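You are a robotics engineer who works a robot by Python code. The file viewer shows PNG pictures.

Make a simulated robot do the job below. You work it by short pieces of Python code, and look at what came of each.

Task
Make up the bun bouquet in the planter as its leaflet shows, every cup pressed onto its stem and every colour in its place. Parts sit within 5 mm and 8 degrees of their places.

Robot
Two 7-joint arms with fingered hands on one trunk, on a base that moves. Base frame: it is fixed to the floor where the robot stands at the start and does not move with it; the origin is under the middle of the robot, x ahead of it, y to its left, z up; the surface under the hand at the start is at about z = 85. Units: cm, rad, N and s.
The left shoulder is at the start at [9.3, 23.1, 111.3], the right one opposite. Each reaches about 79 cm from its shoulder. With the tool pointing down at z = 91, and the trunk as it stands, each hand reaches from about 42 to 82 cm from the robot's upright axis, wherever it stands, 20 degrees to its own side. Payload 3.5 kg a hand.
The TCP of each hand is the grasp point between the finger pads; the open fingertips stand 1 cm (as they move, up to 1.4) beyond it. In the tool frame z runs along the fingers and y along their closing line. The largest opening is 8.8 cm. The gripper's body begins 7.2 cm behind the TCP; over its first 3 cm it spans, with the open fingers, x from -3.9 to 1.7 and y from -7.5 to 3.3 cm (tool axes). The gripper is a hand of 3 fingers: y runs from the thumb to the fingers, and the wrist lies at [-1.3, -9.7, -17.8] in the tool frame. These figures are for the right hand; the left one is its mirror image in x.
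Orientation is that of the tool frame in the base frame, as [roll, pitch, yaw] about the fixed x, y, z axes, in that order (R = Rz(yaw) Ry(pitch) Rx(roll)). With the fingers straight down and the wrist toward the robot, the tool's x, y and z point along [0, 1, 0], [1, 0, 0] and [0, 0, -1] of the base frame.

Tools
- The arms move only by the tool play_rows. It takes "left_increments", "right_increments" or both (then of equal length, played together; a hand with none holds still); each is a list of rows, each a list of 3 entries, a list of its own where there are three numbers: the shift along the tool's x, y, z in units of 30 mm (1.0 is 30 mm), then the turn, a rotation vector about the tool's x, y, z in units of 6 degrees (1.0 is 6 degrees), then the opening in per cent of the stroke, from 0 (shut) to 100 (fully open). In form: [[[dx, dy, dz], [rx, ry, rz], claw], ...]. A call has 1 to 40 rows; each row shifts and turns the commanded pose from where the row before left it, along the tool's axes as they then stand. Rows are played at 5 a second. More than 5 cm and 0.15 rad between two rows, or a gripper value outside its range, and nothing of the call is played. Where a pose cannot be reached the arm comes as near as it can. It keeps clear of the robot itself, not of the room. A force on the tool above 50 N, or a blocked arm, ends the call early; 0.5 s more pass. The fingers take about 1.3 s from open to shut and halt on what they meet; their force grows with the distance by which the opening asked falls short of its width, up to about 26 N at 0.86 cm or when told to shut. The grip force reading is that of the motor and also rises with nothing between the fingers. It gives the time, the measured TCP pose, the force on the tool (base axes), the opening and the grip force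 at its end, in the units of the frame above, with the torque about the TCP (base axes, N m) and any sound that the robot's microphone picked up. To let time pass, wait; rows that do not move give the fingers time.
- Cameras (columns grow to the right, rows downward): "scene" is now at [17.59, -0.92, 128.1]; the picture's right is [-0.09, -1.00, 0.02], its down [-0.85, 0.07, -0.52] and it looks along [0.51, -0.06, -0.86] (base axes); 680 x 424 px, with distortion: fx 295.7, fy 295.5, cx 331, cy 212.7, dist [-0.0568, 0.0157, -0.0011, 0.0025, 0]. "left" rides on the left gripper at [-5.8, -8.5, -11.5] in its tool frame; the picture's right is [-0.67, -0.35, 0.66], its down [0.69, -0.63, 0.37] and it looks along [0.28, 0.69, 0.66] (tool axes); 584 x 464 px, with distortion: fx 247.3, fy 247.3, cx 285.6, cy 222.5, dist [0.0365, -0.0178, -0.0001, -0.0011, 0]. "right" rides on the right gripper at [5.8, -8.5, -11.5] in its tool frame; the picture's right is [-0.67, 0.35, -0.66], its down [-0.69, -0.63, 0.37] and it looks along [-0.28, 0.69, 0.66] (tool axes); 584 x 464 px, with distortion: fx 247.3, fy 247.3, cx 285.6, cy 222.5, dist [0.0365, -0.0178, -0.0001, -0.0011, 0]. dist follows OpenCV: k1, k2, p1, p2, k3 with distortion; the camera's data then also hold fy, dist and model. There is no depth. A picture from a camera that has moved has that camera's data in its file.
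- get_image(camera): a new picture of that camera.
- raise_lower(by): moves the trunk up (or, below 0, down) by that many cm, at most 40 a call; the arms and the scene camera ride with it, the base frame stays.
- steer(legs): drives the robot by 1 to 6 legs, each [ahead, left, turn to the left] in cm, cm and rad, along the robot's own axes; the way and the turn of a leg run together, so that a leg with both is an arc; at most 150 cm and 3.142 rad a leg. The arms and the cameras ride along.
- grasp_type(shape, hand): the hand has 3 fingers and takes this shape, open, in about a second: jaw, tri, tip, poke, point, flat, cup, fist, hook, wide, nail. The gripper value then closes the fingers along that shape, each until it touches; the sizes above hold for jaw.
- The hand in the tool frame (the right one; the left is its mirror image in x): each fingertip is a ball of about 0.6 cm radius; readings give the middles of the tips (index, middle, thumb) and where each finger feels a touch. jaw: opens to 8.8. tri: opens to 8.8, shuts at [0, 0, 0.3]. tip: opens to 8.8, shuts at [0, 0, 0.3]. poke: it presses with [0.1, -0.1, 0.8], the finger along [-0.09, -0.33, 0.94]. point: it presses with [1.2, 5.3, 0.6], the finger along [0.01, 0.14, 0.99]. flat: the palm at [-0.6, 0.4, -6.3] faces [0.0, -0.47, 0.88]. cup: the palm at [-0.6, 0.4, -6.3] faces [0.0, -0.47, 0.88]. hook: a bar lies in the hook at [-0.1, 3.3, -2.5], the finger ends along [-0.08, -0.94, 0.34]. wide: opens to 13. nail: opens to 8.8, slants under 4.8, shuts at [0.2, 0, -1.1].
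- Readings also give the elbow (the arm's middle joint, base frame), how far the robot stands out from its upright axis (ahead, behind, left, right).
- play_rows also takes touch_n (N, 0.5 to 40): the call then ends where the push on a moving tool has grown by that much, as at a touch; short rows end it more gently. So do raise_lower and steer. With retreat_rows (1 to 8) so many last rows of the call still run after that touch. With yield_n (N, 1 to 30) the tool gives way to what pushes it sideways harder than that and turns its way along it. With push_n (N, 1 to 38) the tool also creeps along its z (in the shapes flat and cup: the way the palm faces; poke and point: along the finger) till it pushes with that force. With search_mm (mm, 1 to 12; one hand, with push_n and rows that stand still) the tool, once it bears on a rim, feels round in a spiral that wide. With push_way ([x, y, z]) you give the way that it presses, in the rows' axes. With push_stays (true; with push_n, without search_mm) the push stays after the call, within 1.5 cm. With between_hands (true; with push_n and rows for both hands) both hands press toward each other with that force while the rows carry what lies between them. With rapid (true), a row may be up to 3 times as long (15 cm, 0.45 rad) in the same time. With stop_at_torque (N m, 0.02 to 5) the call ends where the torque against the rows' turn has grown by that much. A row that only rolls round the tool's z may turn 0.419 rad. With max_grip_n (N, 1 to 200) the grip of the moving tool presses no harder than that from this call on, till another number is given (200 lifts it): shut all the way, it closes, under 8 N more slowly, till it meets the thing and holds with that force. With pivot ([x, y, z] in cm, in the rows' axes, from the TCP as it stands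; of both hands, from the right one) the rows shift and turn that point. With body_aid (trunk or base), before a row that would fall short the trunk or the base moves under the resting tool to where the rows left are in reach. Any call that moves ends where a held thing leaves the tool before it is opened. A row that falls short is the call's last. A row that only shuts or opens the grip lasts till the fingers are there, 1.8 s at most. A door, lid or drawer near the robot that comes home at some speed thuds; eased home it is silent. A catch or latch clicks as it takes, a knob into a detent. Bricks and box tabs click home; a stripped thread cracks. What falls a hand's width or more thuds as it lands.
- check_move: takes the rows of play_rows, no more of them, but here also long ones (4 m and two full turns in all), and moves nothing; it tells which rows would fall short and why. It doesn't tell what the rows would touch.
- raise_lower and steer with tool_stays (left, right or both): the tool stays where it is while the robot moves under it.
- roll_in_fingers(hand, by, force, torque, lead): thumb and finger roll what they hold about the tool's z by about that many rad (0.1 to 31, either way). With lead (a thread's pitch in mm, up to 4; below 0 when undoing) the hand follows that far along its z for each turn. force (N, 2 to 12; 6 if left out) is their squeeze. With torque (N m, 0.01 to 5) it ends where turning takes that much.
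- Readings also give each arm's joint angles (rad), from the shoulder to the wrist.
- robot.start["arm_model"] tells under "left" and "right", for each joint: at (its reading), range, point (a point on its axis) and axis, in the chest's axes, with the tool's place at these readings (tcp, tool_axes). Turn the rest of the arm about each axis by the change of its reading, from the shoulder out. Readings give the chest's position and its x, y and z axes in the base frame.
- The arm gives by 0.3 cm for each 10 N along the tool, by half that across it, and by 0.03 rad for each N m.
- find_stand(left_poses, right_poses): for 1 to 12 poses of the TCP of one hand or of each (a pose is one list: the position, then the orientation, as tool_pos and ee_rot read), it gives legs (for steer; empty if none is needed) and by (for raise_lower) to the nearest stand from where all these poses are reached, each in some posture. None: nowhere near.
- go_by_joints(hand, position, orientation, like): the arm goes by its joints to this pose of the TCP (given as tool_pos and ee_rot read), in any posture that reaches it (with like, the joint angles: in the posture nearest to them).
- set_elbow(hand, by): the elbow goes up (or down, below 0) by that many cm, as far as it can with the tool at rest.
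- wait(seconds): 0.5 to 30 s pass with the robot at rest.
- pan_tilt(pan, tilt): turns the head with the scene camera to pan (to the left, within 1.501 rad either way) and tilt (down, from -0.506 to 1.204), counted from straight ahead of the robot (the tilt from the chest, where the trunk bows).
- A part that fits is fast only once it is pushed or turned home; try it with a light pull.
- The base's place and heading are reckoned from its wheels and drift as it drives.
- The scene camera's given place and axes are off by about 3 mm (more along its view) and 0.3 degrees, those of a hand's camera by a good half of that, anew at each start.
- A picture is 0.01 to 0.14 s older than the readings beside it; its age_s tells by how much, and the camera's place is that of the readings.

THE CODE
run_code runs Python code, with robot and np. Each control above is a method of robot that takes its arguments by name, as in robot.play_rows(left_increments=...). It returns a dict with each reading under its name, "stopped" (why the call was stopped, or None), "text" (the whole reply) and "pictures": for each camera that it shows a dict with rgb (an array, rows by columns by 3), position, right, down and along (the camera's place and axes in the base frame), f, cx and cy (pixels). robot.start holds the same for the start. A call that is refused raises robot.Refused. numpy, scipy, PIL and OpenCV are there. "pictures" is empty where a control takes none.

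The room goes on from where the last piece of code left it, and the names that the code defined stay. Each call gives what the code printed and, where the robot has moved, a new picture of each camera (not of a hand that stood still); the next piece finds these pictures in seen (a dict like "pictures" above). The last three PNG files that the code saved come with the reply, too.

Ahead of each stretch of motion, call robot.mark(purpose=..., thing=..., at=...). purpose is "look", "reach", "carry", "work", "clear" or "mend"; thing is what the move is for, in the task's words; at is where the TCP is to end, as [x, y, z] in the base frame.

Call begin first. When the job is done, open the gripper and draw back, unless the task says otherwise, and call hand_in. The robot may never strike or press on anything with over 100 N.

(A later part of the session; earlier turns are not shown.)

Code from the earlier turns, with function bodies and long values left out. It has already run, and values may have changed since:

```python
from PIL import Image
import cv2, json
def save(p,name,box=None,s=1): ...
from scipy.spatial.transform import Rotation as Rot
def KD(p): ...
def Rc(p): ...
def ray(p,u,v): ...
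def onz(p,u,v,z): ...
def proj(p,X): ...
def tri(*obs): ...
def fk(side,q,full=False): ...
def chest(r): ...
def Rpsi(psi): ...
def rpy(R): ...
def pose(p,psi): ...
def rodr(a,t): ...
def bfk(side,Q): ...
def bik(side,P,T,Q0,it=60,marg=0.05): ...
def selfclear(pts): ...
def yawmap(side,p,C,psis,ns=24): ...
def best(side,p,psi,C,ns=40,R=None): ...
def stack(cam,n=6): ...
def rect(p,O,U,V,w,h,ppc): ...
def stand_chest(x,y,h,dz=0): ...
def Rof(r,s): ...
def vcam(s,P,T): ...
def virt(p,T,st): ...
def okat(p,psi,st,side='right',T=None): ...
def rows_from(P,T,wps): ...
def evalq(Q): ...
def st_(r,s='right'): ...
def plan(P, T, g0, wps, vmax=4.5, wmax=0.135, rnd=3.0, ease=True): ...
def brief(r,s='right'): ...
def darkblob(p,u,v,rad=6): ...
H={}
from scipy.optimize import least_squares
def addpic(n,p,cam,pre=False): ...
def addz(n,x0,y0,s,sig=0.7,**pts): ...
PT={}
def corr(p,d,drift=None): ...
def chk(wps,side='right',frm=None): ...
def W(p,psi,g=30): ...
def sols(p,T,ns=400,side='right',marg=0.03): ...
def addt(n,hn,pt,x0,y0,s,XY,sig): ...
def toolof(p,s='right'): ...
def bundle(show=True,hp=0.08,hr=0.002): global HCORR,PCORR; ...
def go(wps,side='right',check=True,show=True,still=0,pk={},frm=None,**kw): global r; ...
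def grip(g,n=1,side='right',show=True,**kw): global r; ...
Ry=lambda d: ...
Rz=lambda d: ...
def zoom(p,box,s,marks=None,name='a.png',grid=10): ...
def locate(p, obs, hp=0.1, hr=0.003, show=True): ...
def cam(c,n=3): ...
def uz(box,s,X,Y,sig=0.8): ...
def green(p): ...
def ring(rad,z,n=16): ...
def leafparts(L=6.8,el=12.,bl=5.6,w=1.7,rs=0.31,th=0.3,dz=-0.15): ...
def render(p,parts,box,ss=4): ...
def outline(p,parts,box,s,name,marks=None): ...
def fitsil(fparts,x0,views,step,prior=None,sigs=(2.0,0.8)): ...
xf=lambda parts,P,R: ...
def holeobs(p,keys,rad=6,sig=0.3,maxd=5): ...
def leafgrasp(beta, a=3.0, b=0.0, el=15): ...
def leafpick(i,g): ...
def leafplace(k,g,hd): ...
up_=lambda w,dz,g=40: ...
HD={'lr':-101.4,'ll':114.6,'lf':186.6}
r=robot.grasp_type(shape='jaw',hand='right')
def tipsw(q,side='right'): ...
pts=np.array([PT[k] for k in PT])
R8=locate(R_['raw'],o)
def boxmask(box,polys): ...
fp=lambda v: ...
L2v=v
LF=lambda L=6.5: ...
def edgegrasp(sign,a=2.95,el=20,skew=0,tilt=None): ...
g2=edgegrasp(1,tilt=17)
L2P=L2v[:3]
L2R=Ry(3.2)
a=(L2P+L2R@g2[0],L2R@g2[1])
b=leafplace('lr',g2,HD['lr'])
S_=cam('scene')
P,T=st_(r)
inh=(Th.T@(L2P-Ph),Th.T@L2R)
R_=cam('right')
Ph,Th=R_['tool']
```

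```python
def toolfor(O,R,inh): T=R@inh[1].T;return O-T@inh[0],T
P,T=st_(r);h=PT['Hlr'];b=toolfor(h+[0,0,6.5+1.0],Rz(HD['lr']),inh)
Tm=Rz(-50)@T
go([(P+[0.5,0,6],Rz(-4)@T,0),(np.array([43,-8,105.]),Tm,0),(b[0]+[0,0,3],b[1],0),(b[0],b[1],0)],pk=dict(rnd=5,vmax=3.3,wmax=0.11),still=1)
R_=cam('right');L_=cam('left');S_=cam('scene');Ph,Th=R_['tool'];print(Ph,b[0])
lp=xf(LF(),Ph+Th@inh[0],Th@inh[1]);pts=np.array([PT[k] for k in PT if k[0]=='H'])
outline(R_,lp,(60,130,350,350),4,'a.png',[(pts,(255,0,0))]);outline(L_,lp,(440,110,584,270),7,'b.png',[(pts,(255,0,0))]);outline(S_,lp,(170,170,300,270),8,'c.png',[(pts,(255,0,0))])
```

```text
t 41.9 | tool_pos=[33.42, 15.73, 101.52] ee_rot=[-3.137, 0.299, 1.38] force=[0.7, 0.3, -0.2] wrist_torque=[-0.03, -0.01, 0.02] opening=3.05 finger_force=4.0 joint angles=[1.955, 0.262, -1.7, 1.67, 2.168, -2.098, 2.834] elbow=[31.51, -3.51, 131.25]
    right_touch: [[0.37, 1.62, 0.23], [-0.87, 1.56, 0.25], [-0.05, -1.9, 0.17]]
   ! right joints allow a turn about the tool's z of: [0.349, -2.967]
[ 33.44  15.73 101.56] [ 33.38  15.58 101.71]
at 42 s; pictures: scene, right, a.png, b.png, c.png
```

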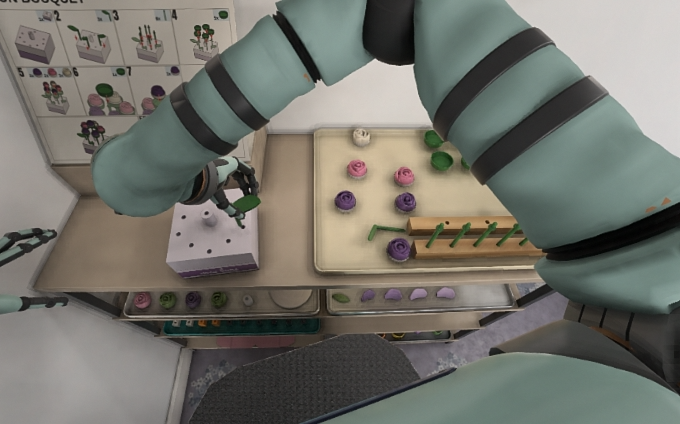

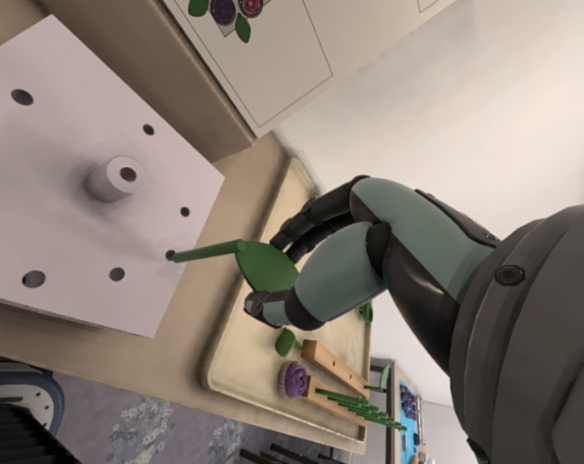

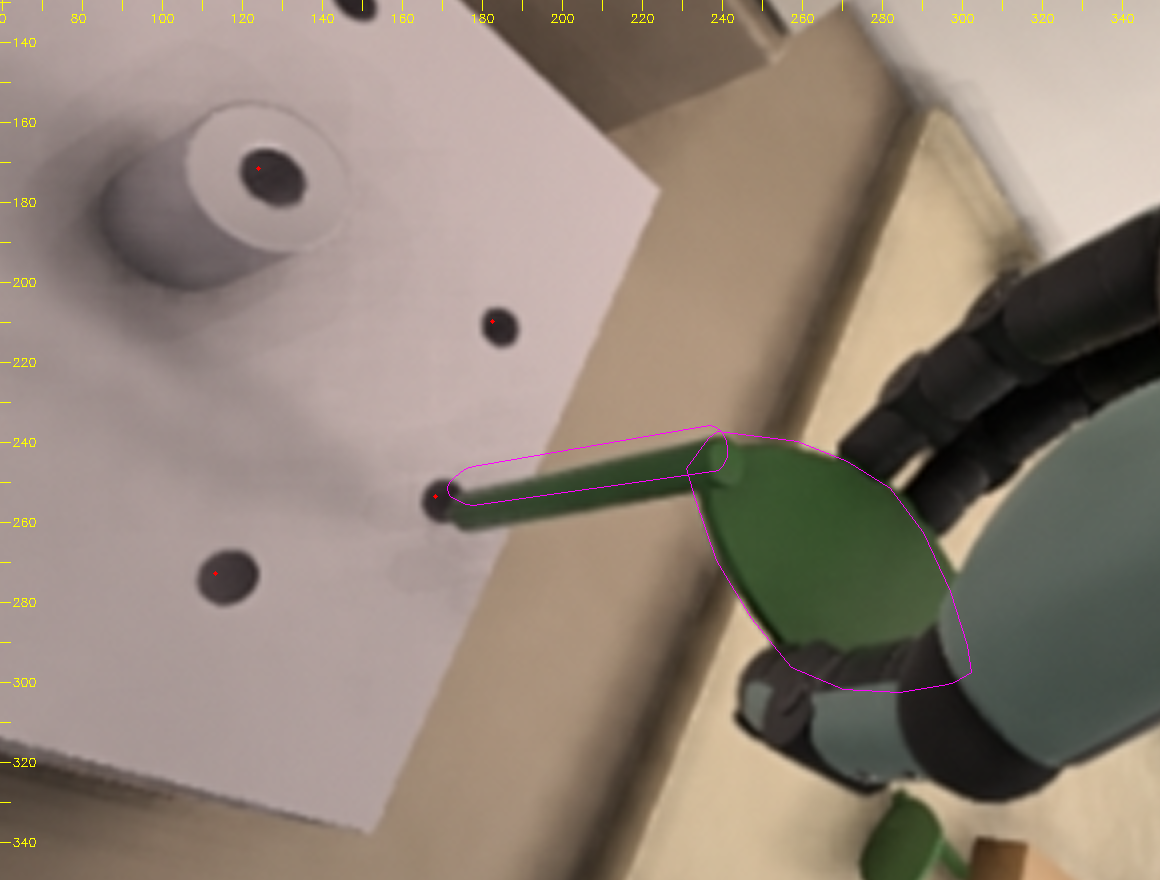

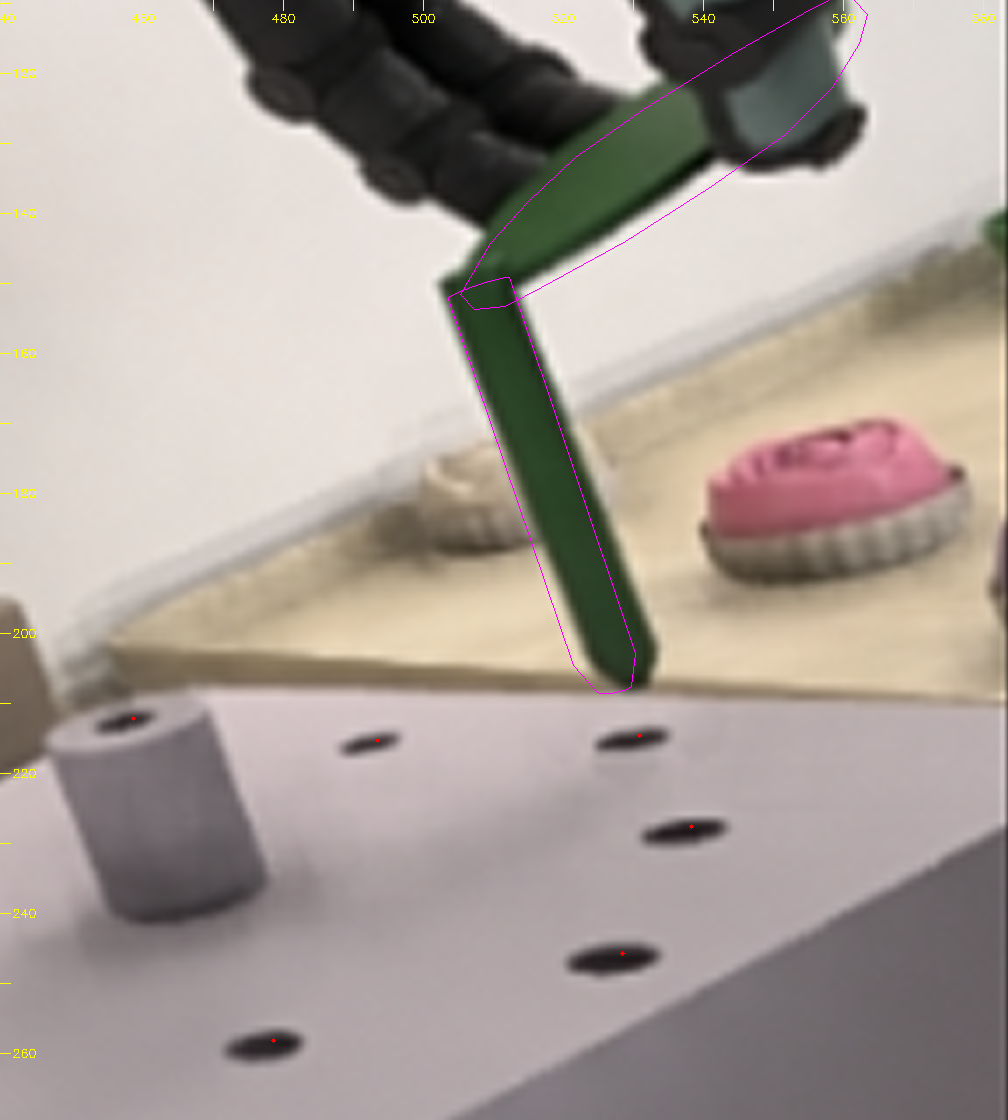

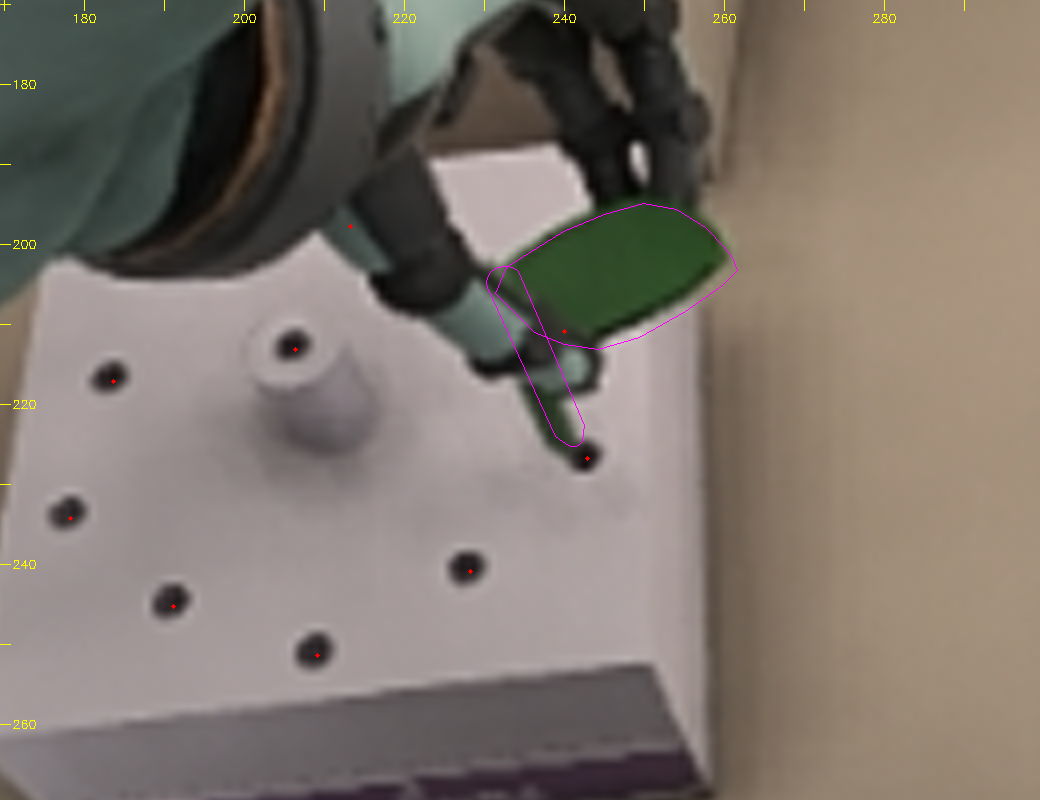

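```python
def holeblob(p,X,rad=0.41,ppc=20,win=1.1,thr=None):
    # centre of a hole, found in a top view of its own plane
    im=rect(p,X+[win,win,0],[0,-1,0],[-1,0,0],2*win,2*win,ppc).astype(float);g=im.mean(2)
    gr=(2*im[...,1]-im[...,0]-im[...,2])/(im.sum(2)+15)
    bg=np.percentile(g,60);lo=np.percentile(g,2)
    if lo>0.75*bg or g.min()<1: return None
    a=np.clip((bg-g)/(bg-lo)*1.6-0.3,0,1);n,lab=cv2.connectedComponents((a>0.05).astype(np.uint8))
    yy,xx=np.mgrid[:g.shape[0],:g.shape[1]];c=win*ppc
    k=lab[np.unravel_index(np.argmax(a*np.exp(-((yy-c)**2+(xx-c)**2)/(2*(0.4*ppc)**2))),a.shape)];mm=lab==k;a=a*mm
    A=a.sum()/ppc**2
    if k==0 or mm[0].any() or mm[-1].any() or mm[:,0].any() or mm[:,-1].any() or not 0.55<A/(np.pi*rad**2)<1.6 or (gr[mm]>0.12).mean()>0.05: return None
    Y=X+[win-(a*yy).sum()/a.sum()/ppc,win-(a*xx).sum()/a.sum()/ppc,0]
    return proj(p,Y)
def inview(p,X,mg=6):
    Xc=(X-p['position'])@Rc(p)
    if Xc[2]<1 or np.hypot(*Xc[:2])>1.7*Xc[2]: return False
    u,v=proj(p,X);h,w=p['rgb'].shape[:2];return mg<u<w-mg and mg<v<h-mg
def lochole(p,keys=None,extra={},show=True):
    o={}
    for k in keys or H:
        X=PT['H'+k]
        if inview(p,X):
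            uv=holeblob(p,X,win=0.95 if k=='ctr' else 1.1 if p['raw']['cam']!='left' else 1.5)
            if uv is not None: o['H'+k]=(*uv,max(0.2,0.025*p['f']/np.linalg.norm(X-p['position'])))
    o.update(extra)
    if show: print(list(o))
    return locate(p['raw'],o,show=show) if o else p
R9=lochole(R_);L9=lochole(L_);S9=lochole(S_,['ctr','left','ll','nl','lf','nr'])
def darkmask(p,box,dil=2):
    # 0 where the hand (dark grey or teal) is seen
    a=p['rgb'][box[1]:box[3],box[0]:box[2]].astype(float);g=green(p)[box[1]:box[3],box[0]:box[2]]
    hand=((a.mean(2)<75)|((a[...,1]>a[...,0]+4)&(a[...,2]>a[...,0]-2)))&(g<0.3)
    hand=cv2.morphologyEx(hand.astype(np.uint8),cv2.MORPH_OPEN,np.ones((3,3),np.uint8))
    return 1-cv2.dilate(hand,np.ones((2*dil+1,2*dil+1),np.uint8)).astype(np.float32)
def bbox(p,parts,mg=8):
    uv=proj(p,np.concatenate(parts));h,w=p['rgb'].shape[:2]
    return (max(0,int(uv[:,0].min()-mg)),max(0,int(uv[:,1].min()-mg)),min(w,int(uv[:,0].max()+mg)),min(h,int(uv[:,1].max()+mg)))
def fitleaf(O,R,cams,parts=None,mg=10):
    parts=parts or LF();vs=[]
    for p in cams:
        bx=bbox(p,xf(parts,O,R),mg);vs.append((p,bx,darkmask(p,bx)))
    fp=lambda v:xf(parts,O+v[:3],Rot.from_rotvec(v[3:6]).as_matrix()@R)
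    v,c=fitsil(fp,np.zeros(6),vs,[.03]*3+[.008]*3,sigs=(3,1.5,0.8))
    return O+v[:3],Rot.from_rotvec(v[3:6]).as_matrix()@R,c
def panel(cams,parts,name='a.png',marks=None,h=700,mg=14):
    ims=[]
    for p in cams:
        bx=bbox(p,parts,mg);s=max(2,int(min(h/(bx[3]-bx[1]),800/(bx[2]-bx[0]))));o=outline(p,parts,bx,s,None,marks);ims.append(np.pad(o,((0,max(0,h-o.shape[0])),(0,6),(0,0)))[:h])
    Image.fromarray(np.concatenate(ims,1)).save(name)
Ph,Th=R9['tool'];O,R,c=fitleaf(Ph+Th@inh[0],Th@inh[1],[R9,L9,S9])
print('top',O,'tip',O-6.5*R[:,2],'hole',h,'axis',R[:,2],'heading',np.degrees(np.arctan2(R[1,0],R[0,0])),c)
panel([R9,L9,S9],xf(LF(),O,R),marks=[(pts,(255,0,0))])
```

```text
['Hfar', 'Hright', 'Hnr', 'Hctr']
locate right 4 d [-0.05 -0.07 -0.19] [ 0.14 -0.1  -0.01] res max 0.14 tool [ 33.39  15.94 101.62]
['Hfar', 'Hright', 'Hlr', 'Hnr', 'Hlf', 'Hnl', 'Hll', 'Hleft']
locate left 8 d [ 0.1  -0.09  0.03] [-0.07  0.05 -0.04] res max 0.23 tool [ 22.2   42.02 101.52]
['Hctr', 'Hleft', 'Hll', 'Hnl', 'Hlf', 'Hnr']
locate scene 6 d [ 0.03  0.02 -0.02] [-0.05  0.04 -0.07] res max 0.10 tool None
top [ 33.75  18.21 100.63] tip [33.74 17.83 94.14] hole [33.88 18.03 93.07] axis [0.   0.06 1.  ] heading -102.13391981409896 48.53050856294416
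at 42 s; pictures: a.png
```

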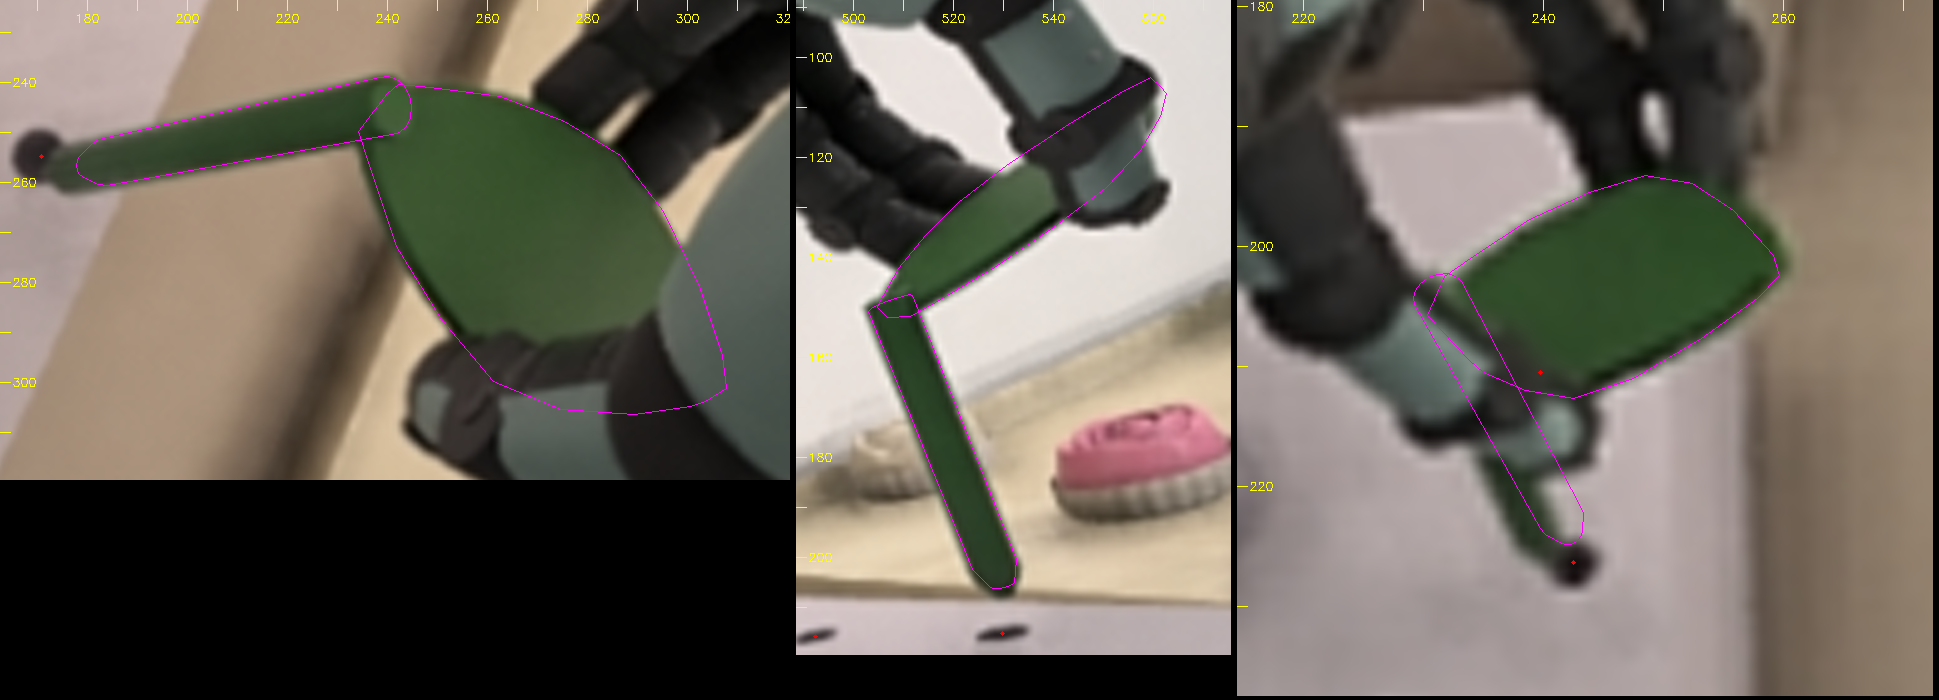

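```python
from scipy.ndimage import map_coordinates
def green(p):
    a=p['rgb'].astype(float);G=a[...,1]+5
    return np.clip(np.minimum((a[...,1]-a[...,0])/G,(a[...,1]-a[...,2])/G-0.11)/0.06,0,1)
def contour(p,parts,ds=2.0):
    # outline samples of the union of convex parts: (part, vertex a, vertex b, t), position, outward normal
    hs=[];out=[]
    for X in parts:
        uv=proj(p,X);idx=cv2.convexHull(uv.astype(np.float32),returnPoints=False)[:,0];hs.append((uv,idx))
    for i,(uv,idx) in enumerate(hs):
        c=uv[idx].mean(0);acc=0
        for a,b in zip(idx,np.roll(idx,-1)):
            d=uv[b]-uv[a];L=np.linalg.norm(d)
            if L<1e-6: continue
            n=np.array([d[1],-d[0]])/L;n*=np.sign(n@(uv[a]-c))
            while acc<L:
                t=acc/L;acc+=ds;q=uv[a]+t*d
                if all(j==i or cv2.pointPolygonTest(u2[i2].astype(np.float32),tuple(map(float,q)),True)<-1.0 for j,(u2,i2) in enumerate(hs)): out.append((i,a,b,t,q,n))
            acc-=L
    return out
def fitedge(fp,x0,cams,step,prior=None,rads=(7,5,3,2,2),gfun=None,show=False):
    x=np.array(x0,float);step=np.array(step,float);G=[(gfun or green)(p) for p in cams];I=[p['rgb'].astype(float) for p in cams]
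    for rad in rads:
        parts=fp(x);M=[]
        for p,g,im in zip(cams,G,I):
            cs=contour(p,parts)
            if not cs: M.append(None);continue
            q=np.array([c[4] for c in cs]);n=np.array([c[5] for c in cs]);s=np.arange(-rad,rad+.01,0.25)
            def samp(A,off): z=q[:,None]+(s+off)[None,:,None]*n[:,None];return map_coordinates(A,[z[...,1],z[...,0]],order=1,cval=np.nan)
            gr=np.sqrt(sum((samp(im[...,k],0.75)-samp(im[...,k],-0.75))**2 for k in range(3)))
            w=np.clip(np.maximum(samp(g,-1.5),samp(g,-2.5))-samp(g,2.2)-0.3,0,0.5)*2
            sc=np.nan_to_num(gr*w);j=sc.argmax(1);best=sc.max(1);ok=(best>22)&(j>0)&(j<len(s)-1)
            wt=np.clip(sc-0.6*best[:,None],0,None)*(np.abs(s[None]-s[j][:,None])<1.6);off=(wt*s).sum(1)/(wt.sum(1)+1e-9)
            M.append(([c for c,o_ in zip(cs,ok) if o_],(q+off[:,None]*n)[ok],n[ok]) if ok.any() else None)
        def f(z):
            xx=x+z*step;ps=fp(xx);out=[]
            for p,mm in zip(cams,M):
                if mm is None: continue
                X=np.array([ps[c[0]][c[1]]*(1-c[3])+ps[c[0]][c[2]]*c[3] for c in mm[0]]);out.append(((np.atleast_2d(proj(p,X))-mm[1])*mm[2]).sum(1))
            if prior is not None: out.append(prior(xx))
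            return np.concatenate(out+[z*0.01])
        so=least_squares(f,np.zeros(len(x)),loss='cauchy',f_scale=max(0.5,rad/4),diff_step=None,max_nfev=15);x=x+so.x*step
    info=[0 if mm is None else len(mm[0]) for mm in M],round(float(np.median(np.abs(so.fun))),2)
    return x,info
def fitobj(parts,O,R,cams,**kw):
    fp=lambda v:xf(parts,O+v[:3],Rot.from_rotvec(v[3:6]).as_matrix()@R)
    v,c=fitedge(fp,np.zeros(6),cams,[.03]*3+[.008]*3,**kw)
    return O+v[:3],Rot.from_rotvec(v[3:6]).as_matrix()@R,c
O,R,c=fitobj(LF(),Ph+Th@inh[0],Th@inh[1],[R9,L9,S9])
print('top',O,'tip',O-6.5*R[:,2],'hole',h,'axis',R[:,2],'heading',np.degrees(np.arctan2(R[1,0],R[0,0])),c)
print('by hand',tri((R9,*uz((60,130),4,452,513)[:2]),(L9,*uz((440,110),7,637,683)[:2]),(S9,*uz((170,170),8,570,452)[:2])),tri((R9,*uz((60,130),4,725,460)[:2]),(L9,*uz((440,110),7,475,278)[:2])))
panel([R9,L9,S9],xf(LF(),O,R),marks=[(pts,(255,0,0))])
```

```text
top [ 33.62  18.34 100.61] tip [33.38 18.19 94.12] hole [33.88 18.03 93.07] axis [0.04 0.02 1.  ] heading -97.67096401292608 ([125, 101, 37], 0.26)
by hand (array([33.4 , 18.13, 94.03]), [0.08, 0.06, 0.06]) (array([ 33.78,  18.17, 100.62]), [0.01, 0.01])
at 42 s; pictures: a.png
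```

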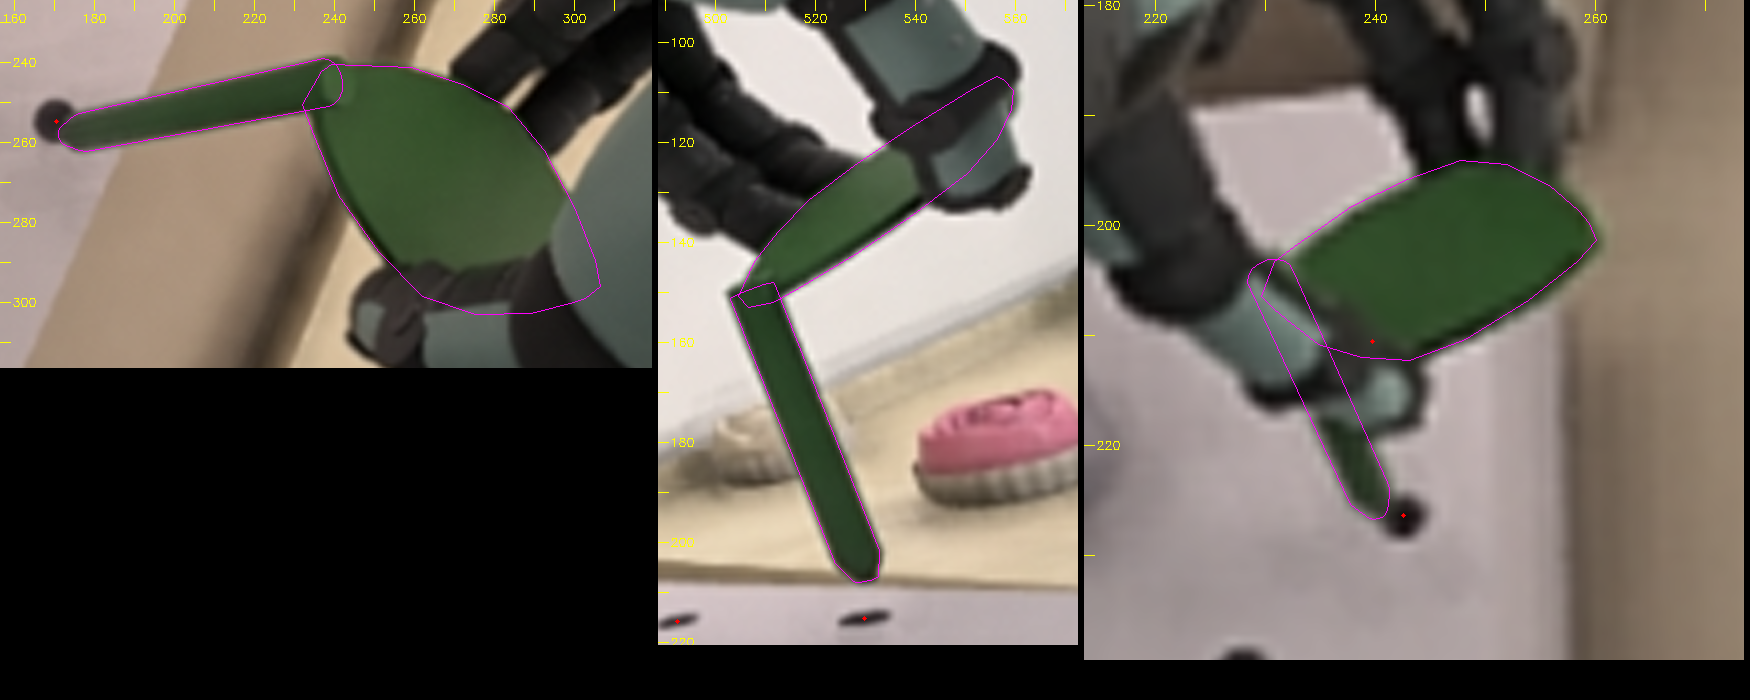

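```python
def inhand(q,O,R): Ph,Th=q['tool'];return (Th.T@(O-Ph),Th.T@R)
inh=inhand(R9,O,R);b=toolfor(h+[0,0,6.5+0.35],Rz(HD['lr']),inh)
go([(b[0],b[1],0)],frm=R9['tool'],pk=dict(vmax=0.6,wmax=0.04),still=1)
def leafstate(k,side='right',skeys=None,name='a.png'):
    global R9,L9,S9,O,R,inh
    R9=lochole(cam('right'),show=False);L9=lochole(cam('left'),show=False);S9=lochole(cam('scene'),skeys,show=False)
    q=R9 if side=='right' else L9;Ph,Th=q['tool'];cams=[p for p in (R9,L9,S9) if inview(p,Ph)]
    O,R,c=fitobj(LF(),Ph+Th@inh[0],Th@inh[1],cams);inh=inhand(q,O,R);h=PT['H'+k]
    print('top',O,'tip-hole',O-6.5*R[:,2]-h,'axis',R[:,2],'heading %.1f (want %.1f)'%(np.degrees(np.arctan2(R[1,0],R[0,0])),HD[k]),c)
    panel(cams,xf(LF(),O,R),name,marks=[(pts,(255,0,0))])
leafstate('lr')
```

```text
t 43.2 | tool_pos=[33.38, 15.39, 100.9] ee_rot=[3.106, 0.265, 1.307] force=[-0.1, -0.2, -0.1] wrist_torque=[0.02, 0.0, -0.01] opening=3.07 finger_force=3.8 joint angles=[1.995, 0.234, -1.775, 1.674, 2.161, -2.019, 2.899] elbow=[31.35, -2.82, 132.44]
    right_touch: [[0.42, 1.56, 0.26], [-0.81, 1.49, 0.26], [-0.15, -1.94, 0.22]]
   ! right joints allow a turn about the tool's z of: [0.175, -3.142]
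top [33.87 17.97 99.87] tip-hole [ 0.06 -0.08  0.3 ] axis [-0.01  0.    1.  ] heading -101.8 (want -101.4) ([118, 105, 38], 0.28)
at 43 s; pictures: scene, right, a.png
```

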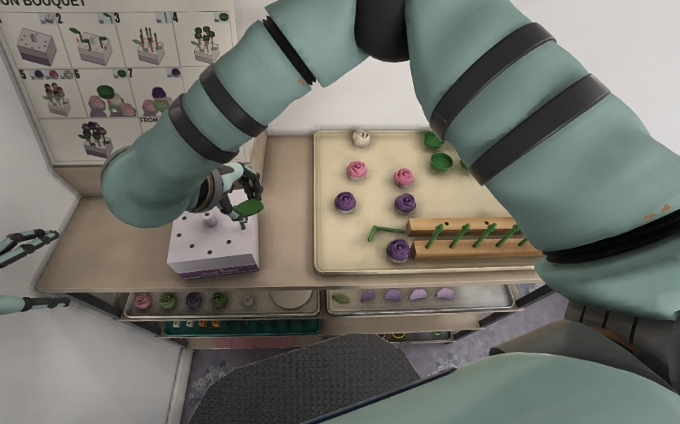

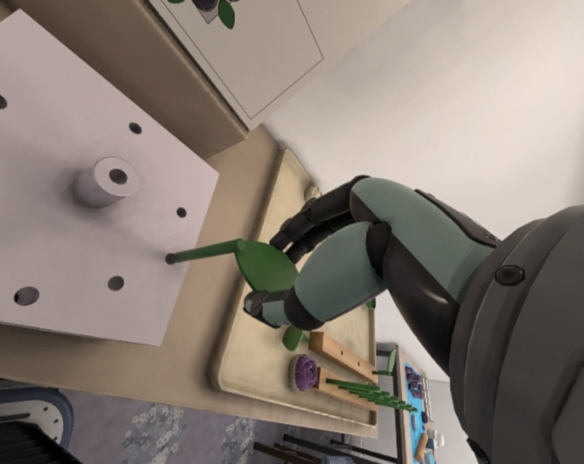

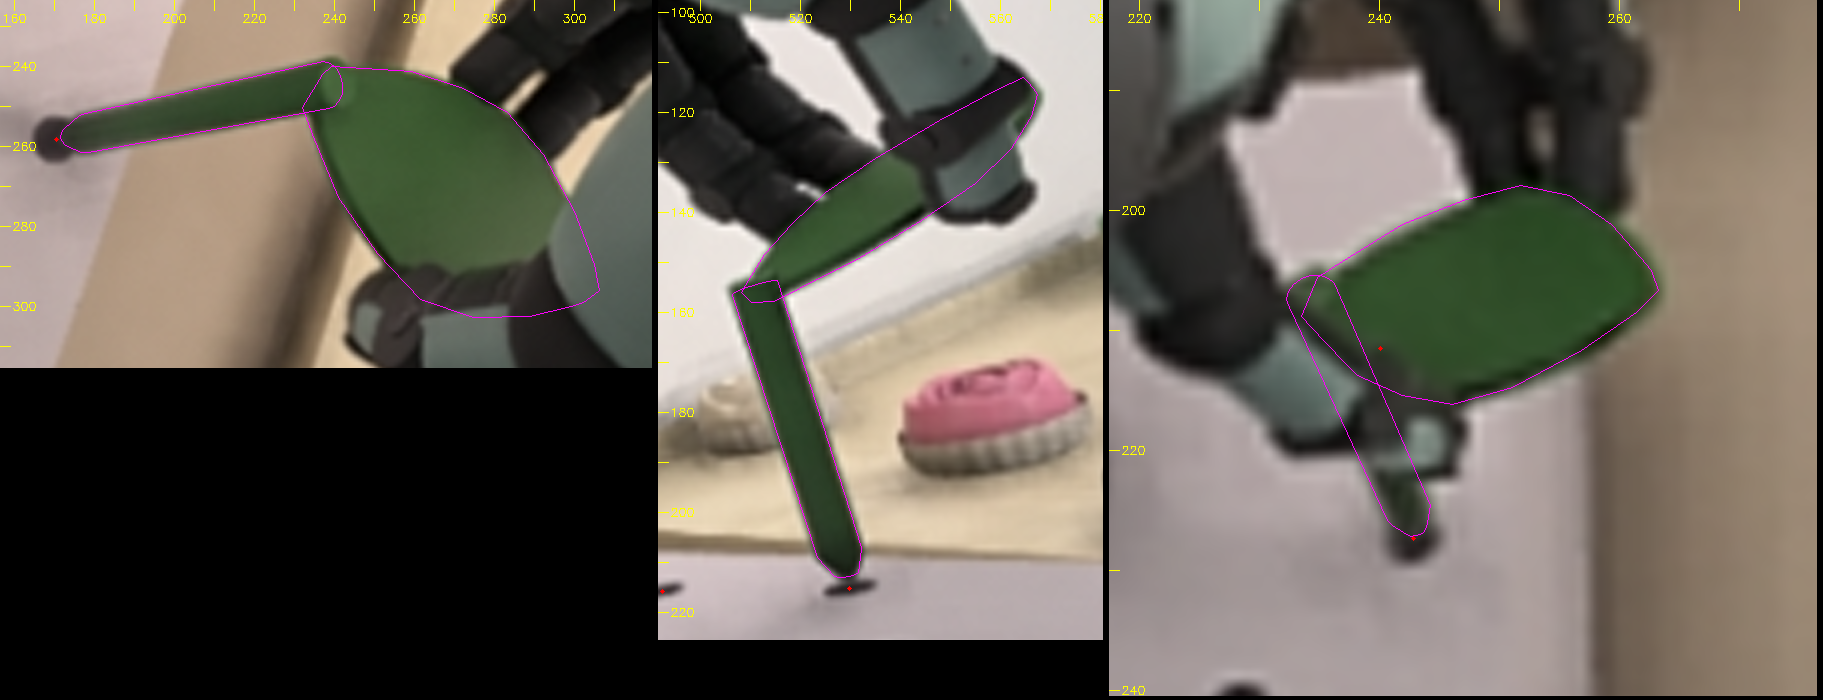

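```python
b1=toolfor(h+[0,0,6.5+0.1],Rz(HD['lr']),inh);b2=toolfor(h+[0,0,6.5-2.5],Rz(HD['lr']),inh)
go([(b1[0],b1[1],0),(b2[0],b2[1],0)],frm=R9['tool'],pk=dict(vmax=0.6,rnd=0),touch_n=3)
leafstate('lr')
```

```text
t 44.9 | tool_pos=[33.24, 15.37, 98.05] ee_rot=[3.115, 0.27, 1.308] force=[-0.3, 0.4, 0.2] wrist_torque=[-0.02, 0.0, 0.01] opening=3.07 finger_force=4.0 joint angles=[1.943, 0.201, -1.801, 1.649, 2.105, -1.988, 2.897] elbow=[31.14, -2.31, 130.31]
    right_touch: [[0.35, 1.63, 0.25], [-0.77, 1.55, 0.32], [-0.1, -1.96, 0.24]]
   ! right joints allow a turn about the tool's z of: [0.175, -3.316]
top [33.85 18.   97.17] tip-hole [ 0.06 -0.09 -2.39] axis [-0.01  0.01  1.  ] heading -102.5 (want -101.4) ([93, 79, 27], 0.26)
at 45 s; pictures: scene, right, a.png
```

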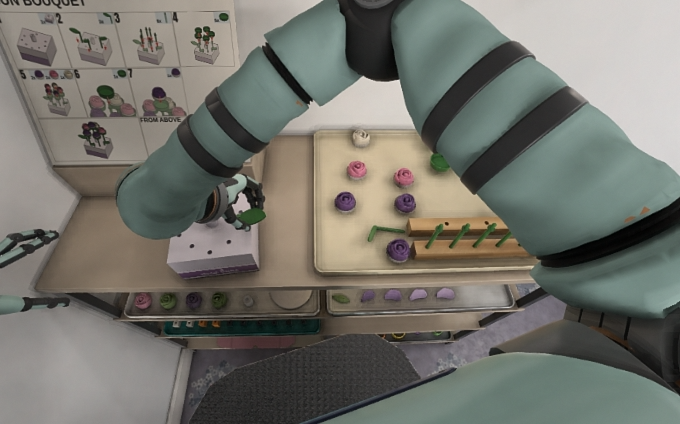

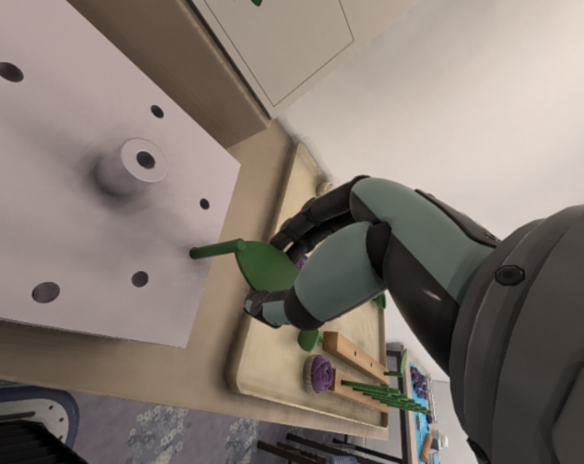

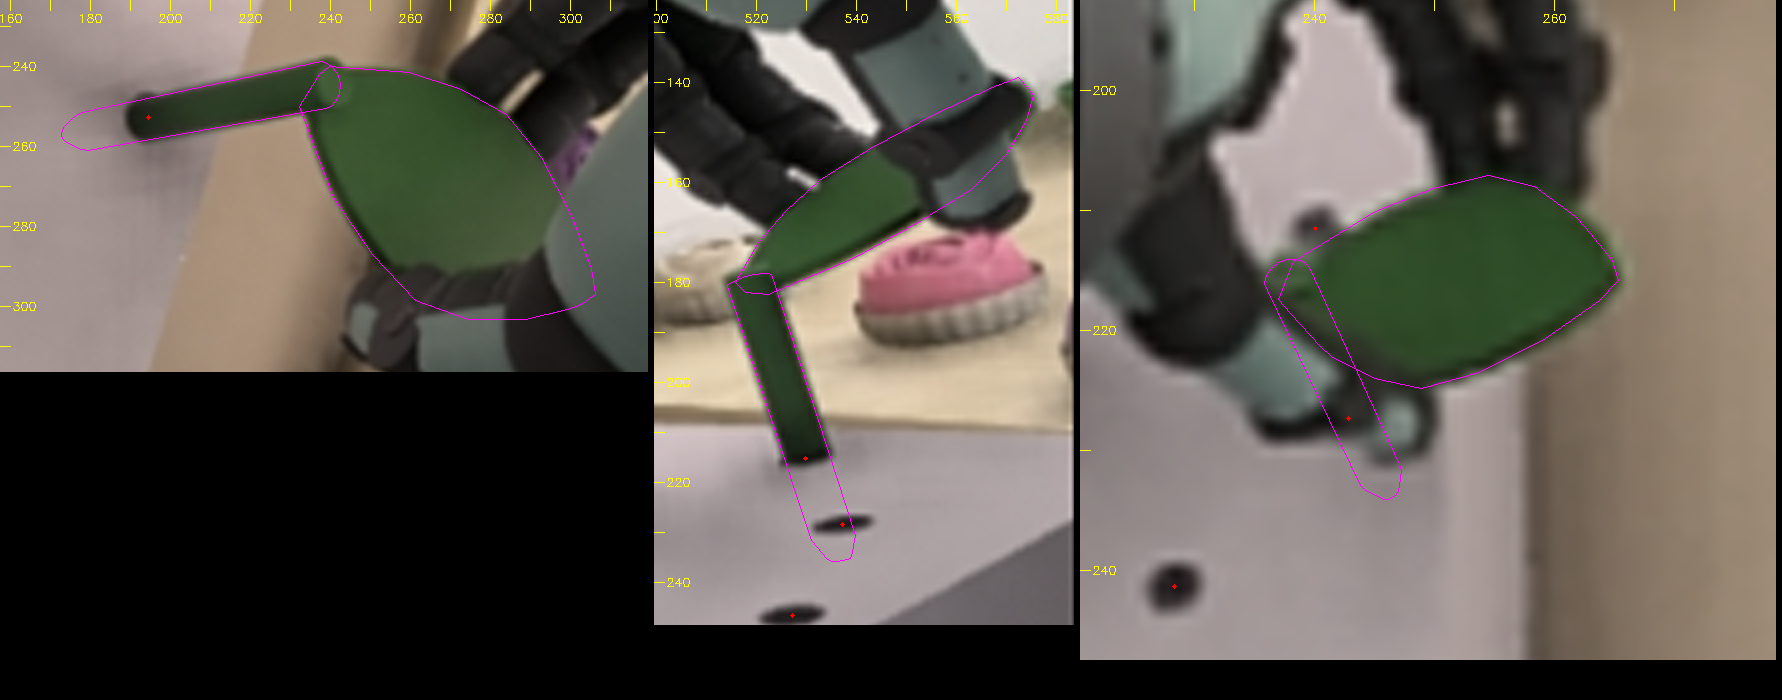

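```python
b2=toolfor(h+[0,0,6.5-4.0],Rz(HD['lr']),inh)
go([(b2[0],b2[1],0)],frm=R9['tool'],pk=dict(vmax=0.35,rnd=0,ease=False),touch_n=1.5)
leafstate('lr')
```

```text
t 46.7 | tool_pos=[33.4, 15.53, 96.43] ee_rot=[3.136, 0.263, 1.34] force=[-0.8, -0.3, 0.4] wrist_torque=[0.0, 0.0, 0.01] opening=3.07 finger_force=4.1 joint angles=[1.897, 0.204, -1.803, 1.648, 2.04, -1.957, 2.868] elbow=[31.54, -2.74, 129.09]
    right_touch: [[0.37, 1.58, 0.34], [-0.78, 1.52, 0.31], [-0.1, -1.92, 0.2]]
   ! right joints allow a turn about the tool's z of: [0.349, -3.316]
   ! stopped in row 5 (right hand): the force on the tool changed by as much as was asked; the commanded pose now lies on the row's line, as far along as the tool got
top [33.91 18.03 95.63] tip-hole [ 0.08 -0.03 -3.93] axis [-0.01  0.01  1.  ] heading -101.1 (want -101.4) ([89, 63, 28], 0.24)
at 47 s; pictures: scene, right, a.png
```

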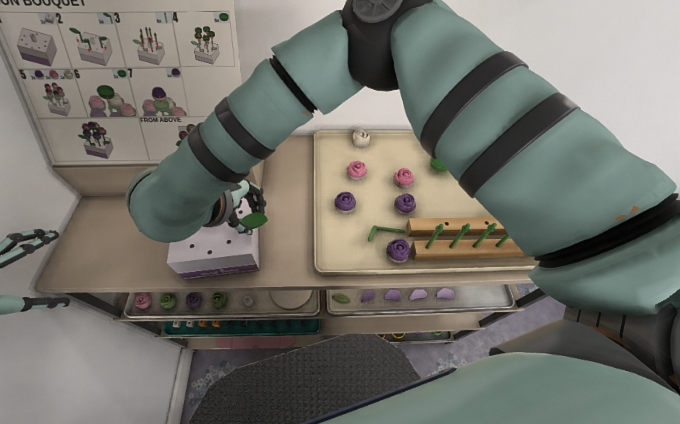

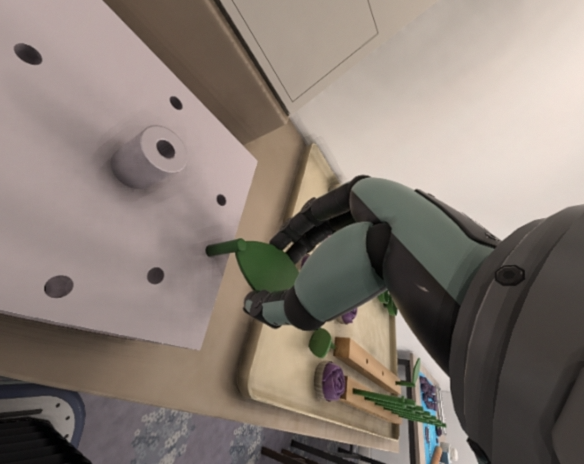

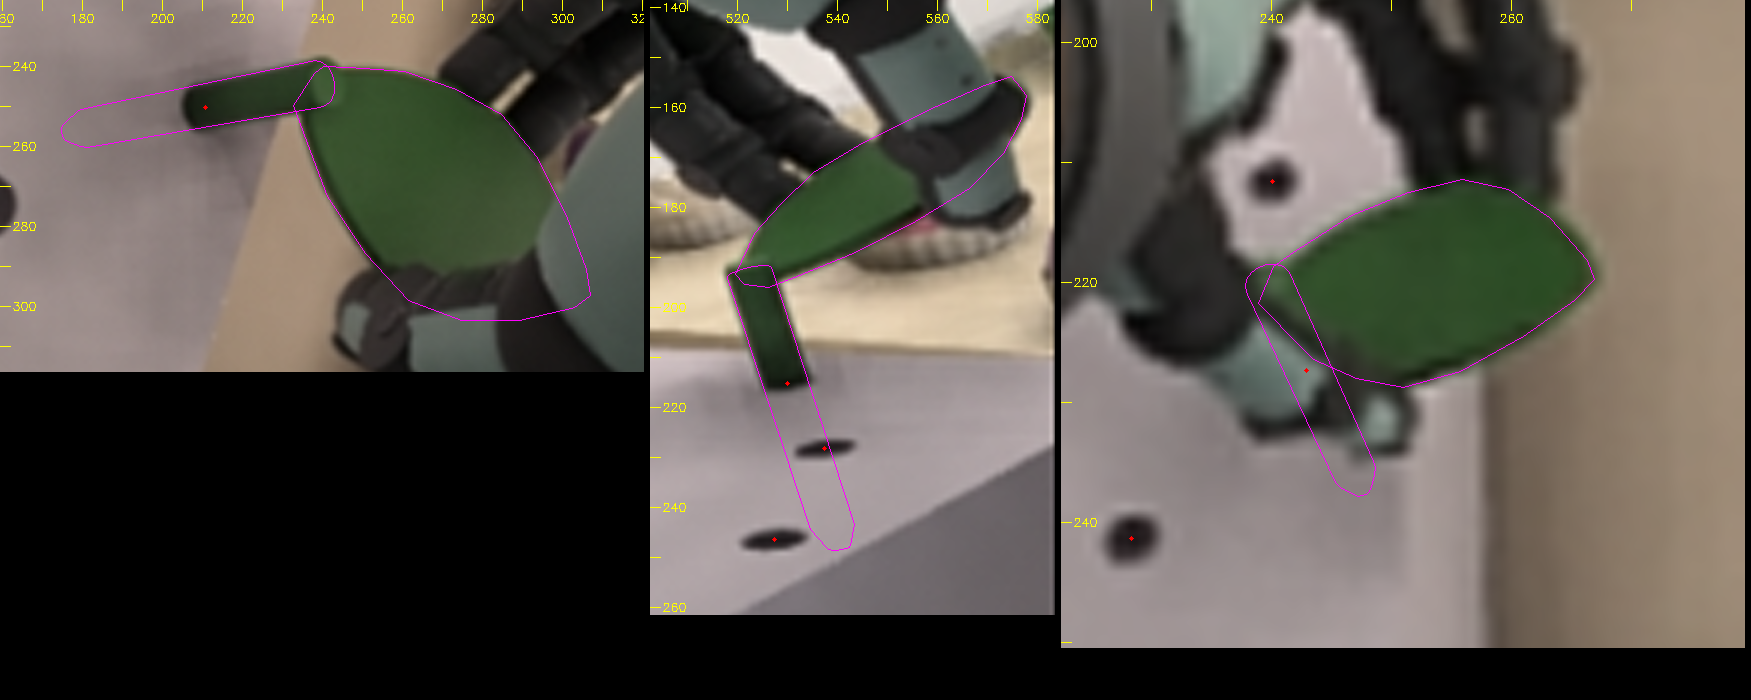

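```python
P,T=st_(r)
robot.mark(purpose='clear',thing='second leaf',at=(P+[0,0,5]).tolist())
grip(52,show=False)
go([(P-T[:,2]*2.5+[0,-0.5,2.5],Rz(4)@T,55)],pk=dict(vmax=2.5))
LEAF={}
def leafcheck(k,name='a.png',cams=('right','left','scene')):
    cs=[lochole(cam(c),show=False) for c in cams];h=PT['H'+k];cs=[p for p in cs if inview(p,h+[0,0,3])]
    O0,R0=LEAF.get(k,(h+[0,0,2.5],Rz(HD[k])));parts=[np.concatenate([ring(0.35,0),ring(0.35,-2.5)]),LF()[1]]
    O,R,c=fitobj(parts,O0,R0,cs);LEAF[k]=(O,R)
    print(k,'top-hole',O-h,'axis',R[:,2],'heading %.1f (want %.1f)'%(np.degrees(np.arctan2(R[1,0],R[0,0])),HD[k]),c)
    panel(cs,xf(parts,O,R),name)
leafcheck('lr')
```

```text
t 49.1 | tool_pos=[33.6, 15.74, 101.28] ee_rot=[3.131, 0.26, 1.401] force=[-0.1, -0.1, -0.1] wrist_torque=[0.02, -0.03, 0.0] opening=4.69 finger_force=0.0 joint angles=[1.993, 0.272, -1.754, 1.712, 2.094, -1.976, 2.803] elbow=[31.53, -3.9, 132.33]
   ! right joints allow a turn about the tool's z of: [0.349, -3.142]
lr top-hole [ 0.02 -0.08  2.58] axis [-0.   -0.02  1.  ] heading -100.8 (want -101.4) ([96, 96, 33], 0.26)
at 49 s; pictures: scene, right
```

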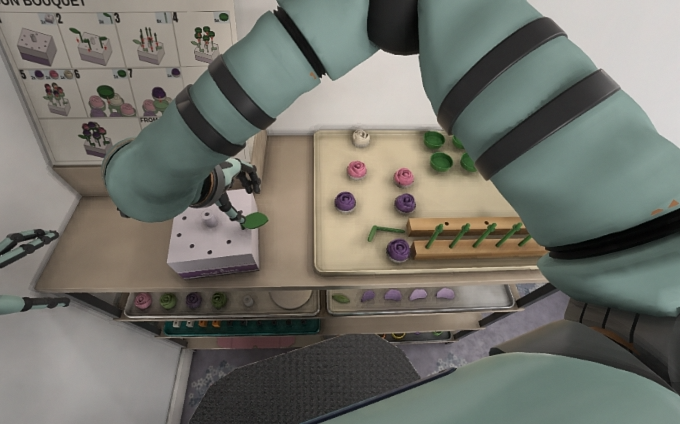

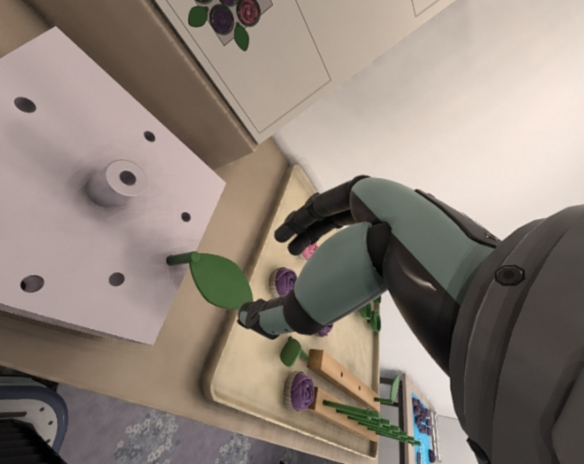

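```python
L3P=np.array([37.17,-41.74,92.0]);L3R=Ry(3.2)
for tilt in (17,10,5):
    for skew in (0,8,15):
        g=edgegrasp(-1,skew=skew,tilt=tilt);a=(L3P+L3R@g[0],L3R@g[1]);b=leafplace('lf',g,HD['lf'])
        for mid in [W((48,-15,105),-5),W((46,-20,103),-30)]:
            print(tilt,skew,mid[0],chk([W((42,3,105),10),mid,up_(a,6),up_(a,0),up_(a,7),W((50,-22,105),-5),W((42,3,106),60),up_(b,7),up_(b,0)])[:130])
```

```text
17 0 [ 48. -15. 105.] right hand would fall short: row 3, 5 (row 3: joint 7 at its end (1 is at the shoulder); short by 1.6 cm and 0.105 rad; another po
17 0 [ 46. -20. 103.] right hand would fall short: row 3, 5 (row 3: joint 7 at its end (1 is at the shoulder); short by 2.6 cm and 0.14 rad; another pos
17 8 [ 48. -15. 105.] every row is in reach
17 8 [ 46. -20. 103.] every row is in reach
17 15 [ 48. -15. 105.] every row is in reach
17 15 [ 46. -20. 103.] every row is in reach
10 0 [ 48. -15. 105.] right hand would fall short: row 4, 5 (row 4: joint 3, 7 at its end (1 is at the shoulder); short by 4.1 cm and 0.017 rad; another
10 0 [ 46. -20. 103.] right hand would fall short: row 4, 5 (row 4: joint 3, 7 at its end (1 is at the shoulder); short by 5.1 cm and 0.0 rad; another p
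10 8 [ 48. -15. 105.] every row is in reach
10 8 [ 46. -20. 103.] every row is in reach
10 15 [ 48. -15. 105.] every row is in reach
10 15 [ 46. -20. 103.] every row is in reach
5 0 [ 48. -15. 105.] every row is in reach
5 0 [ 46. -20. 103.] every row is in reach
5 8 [ 48. -15. 105.] every row is in reach
5 8 [ 46. -20. 103.] every row is in reach
5 15 [ 48. -15. 105.] every row is in reach
5 15 [ 46. -20. 103.] every row is in reach
at 49 s; pictures: scene
```

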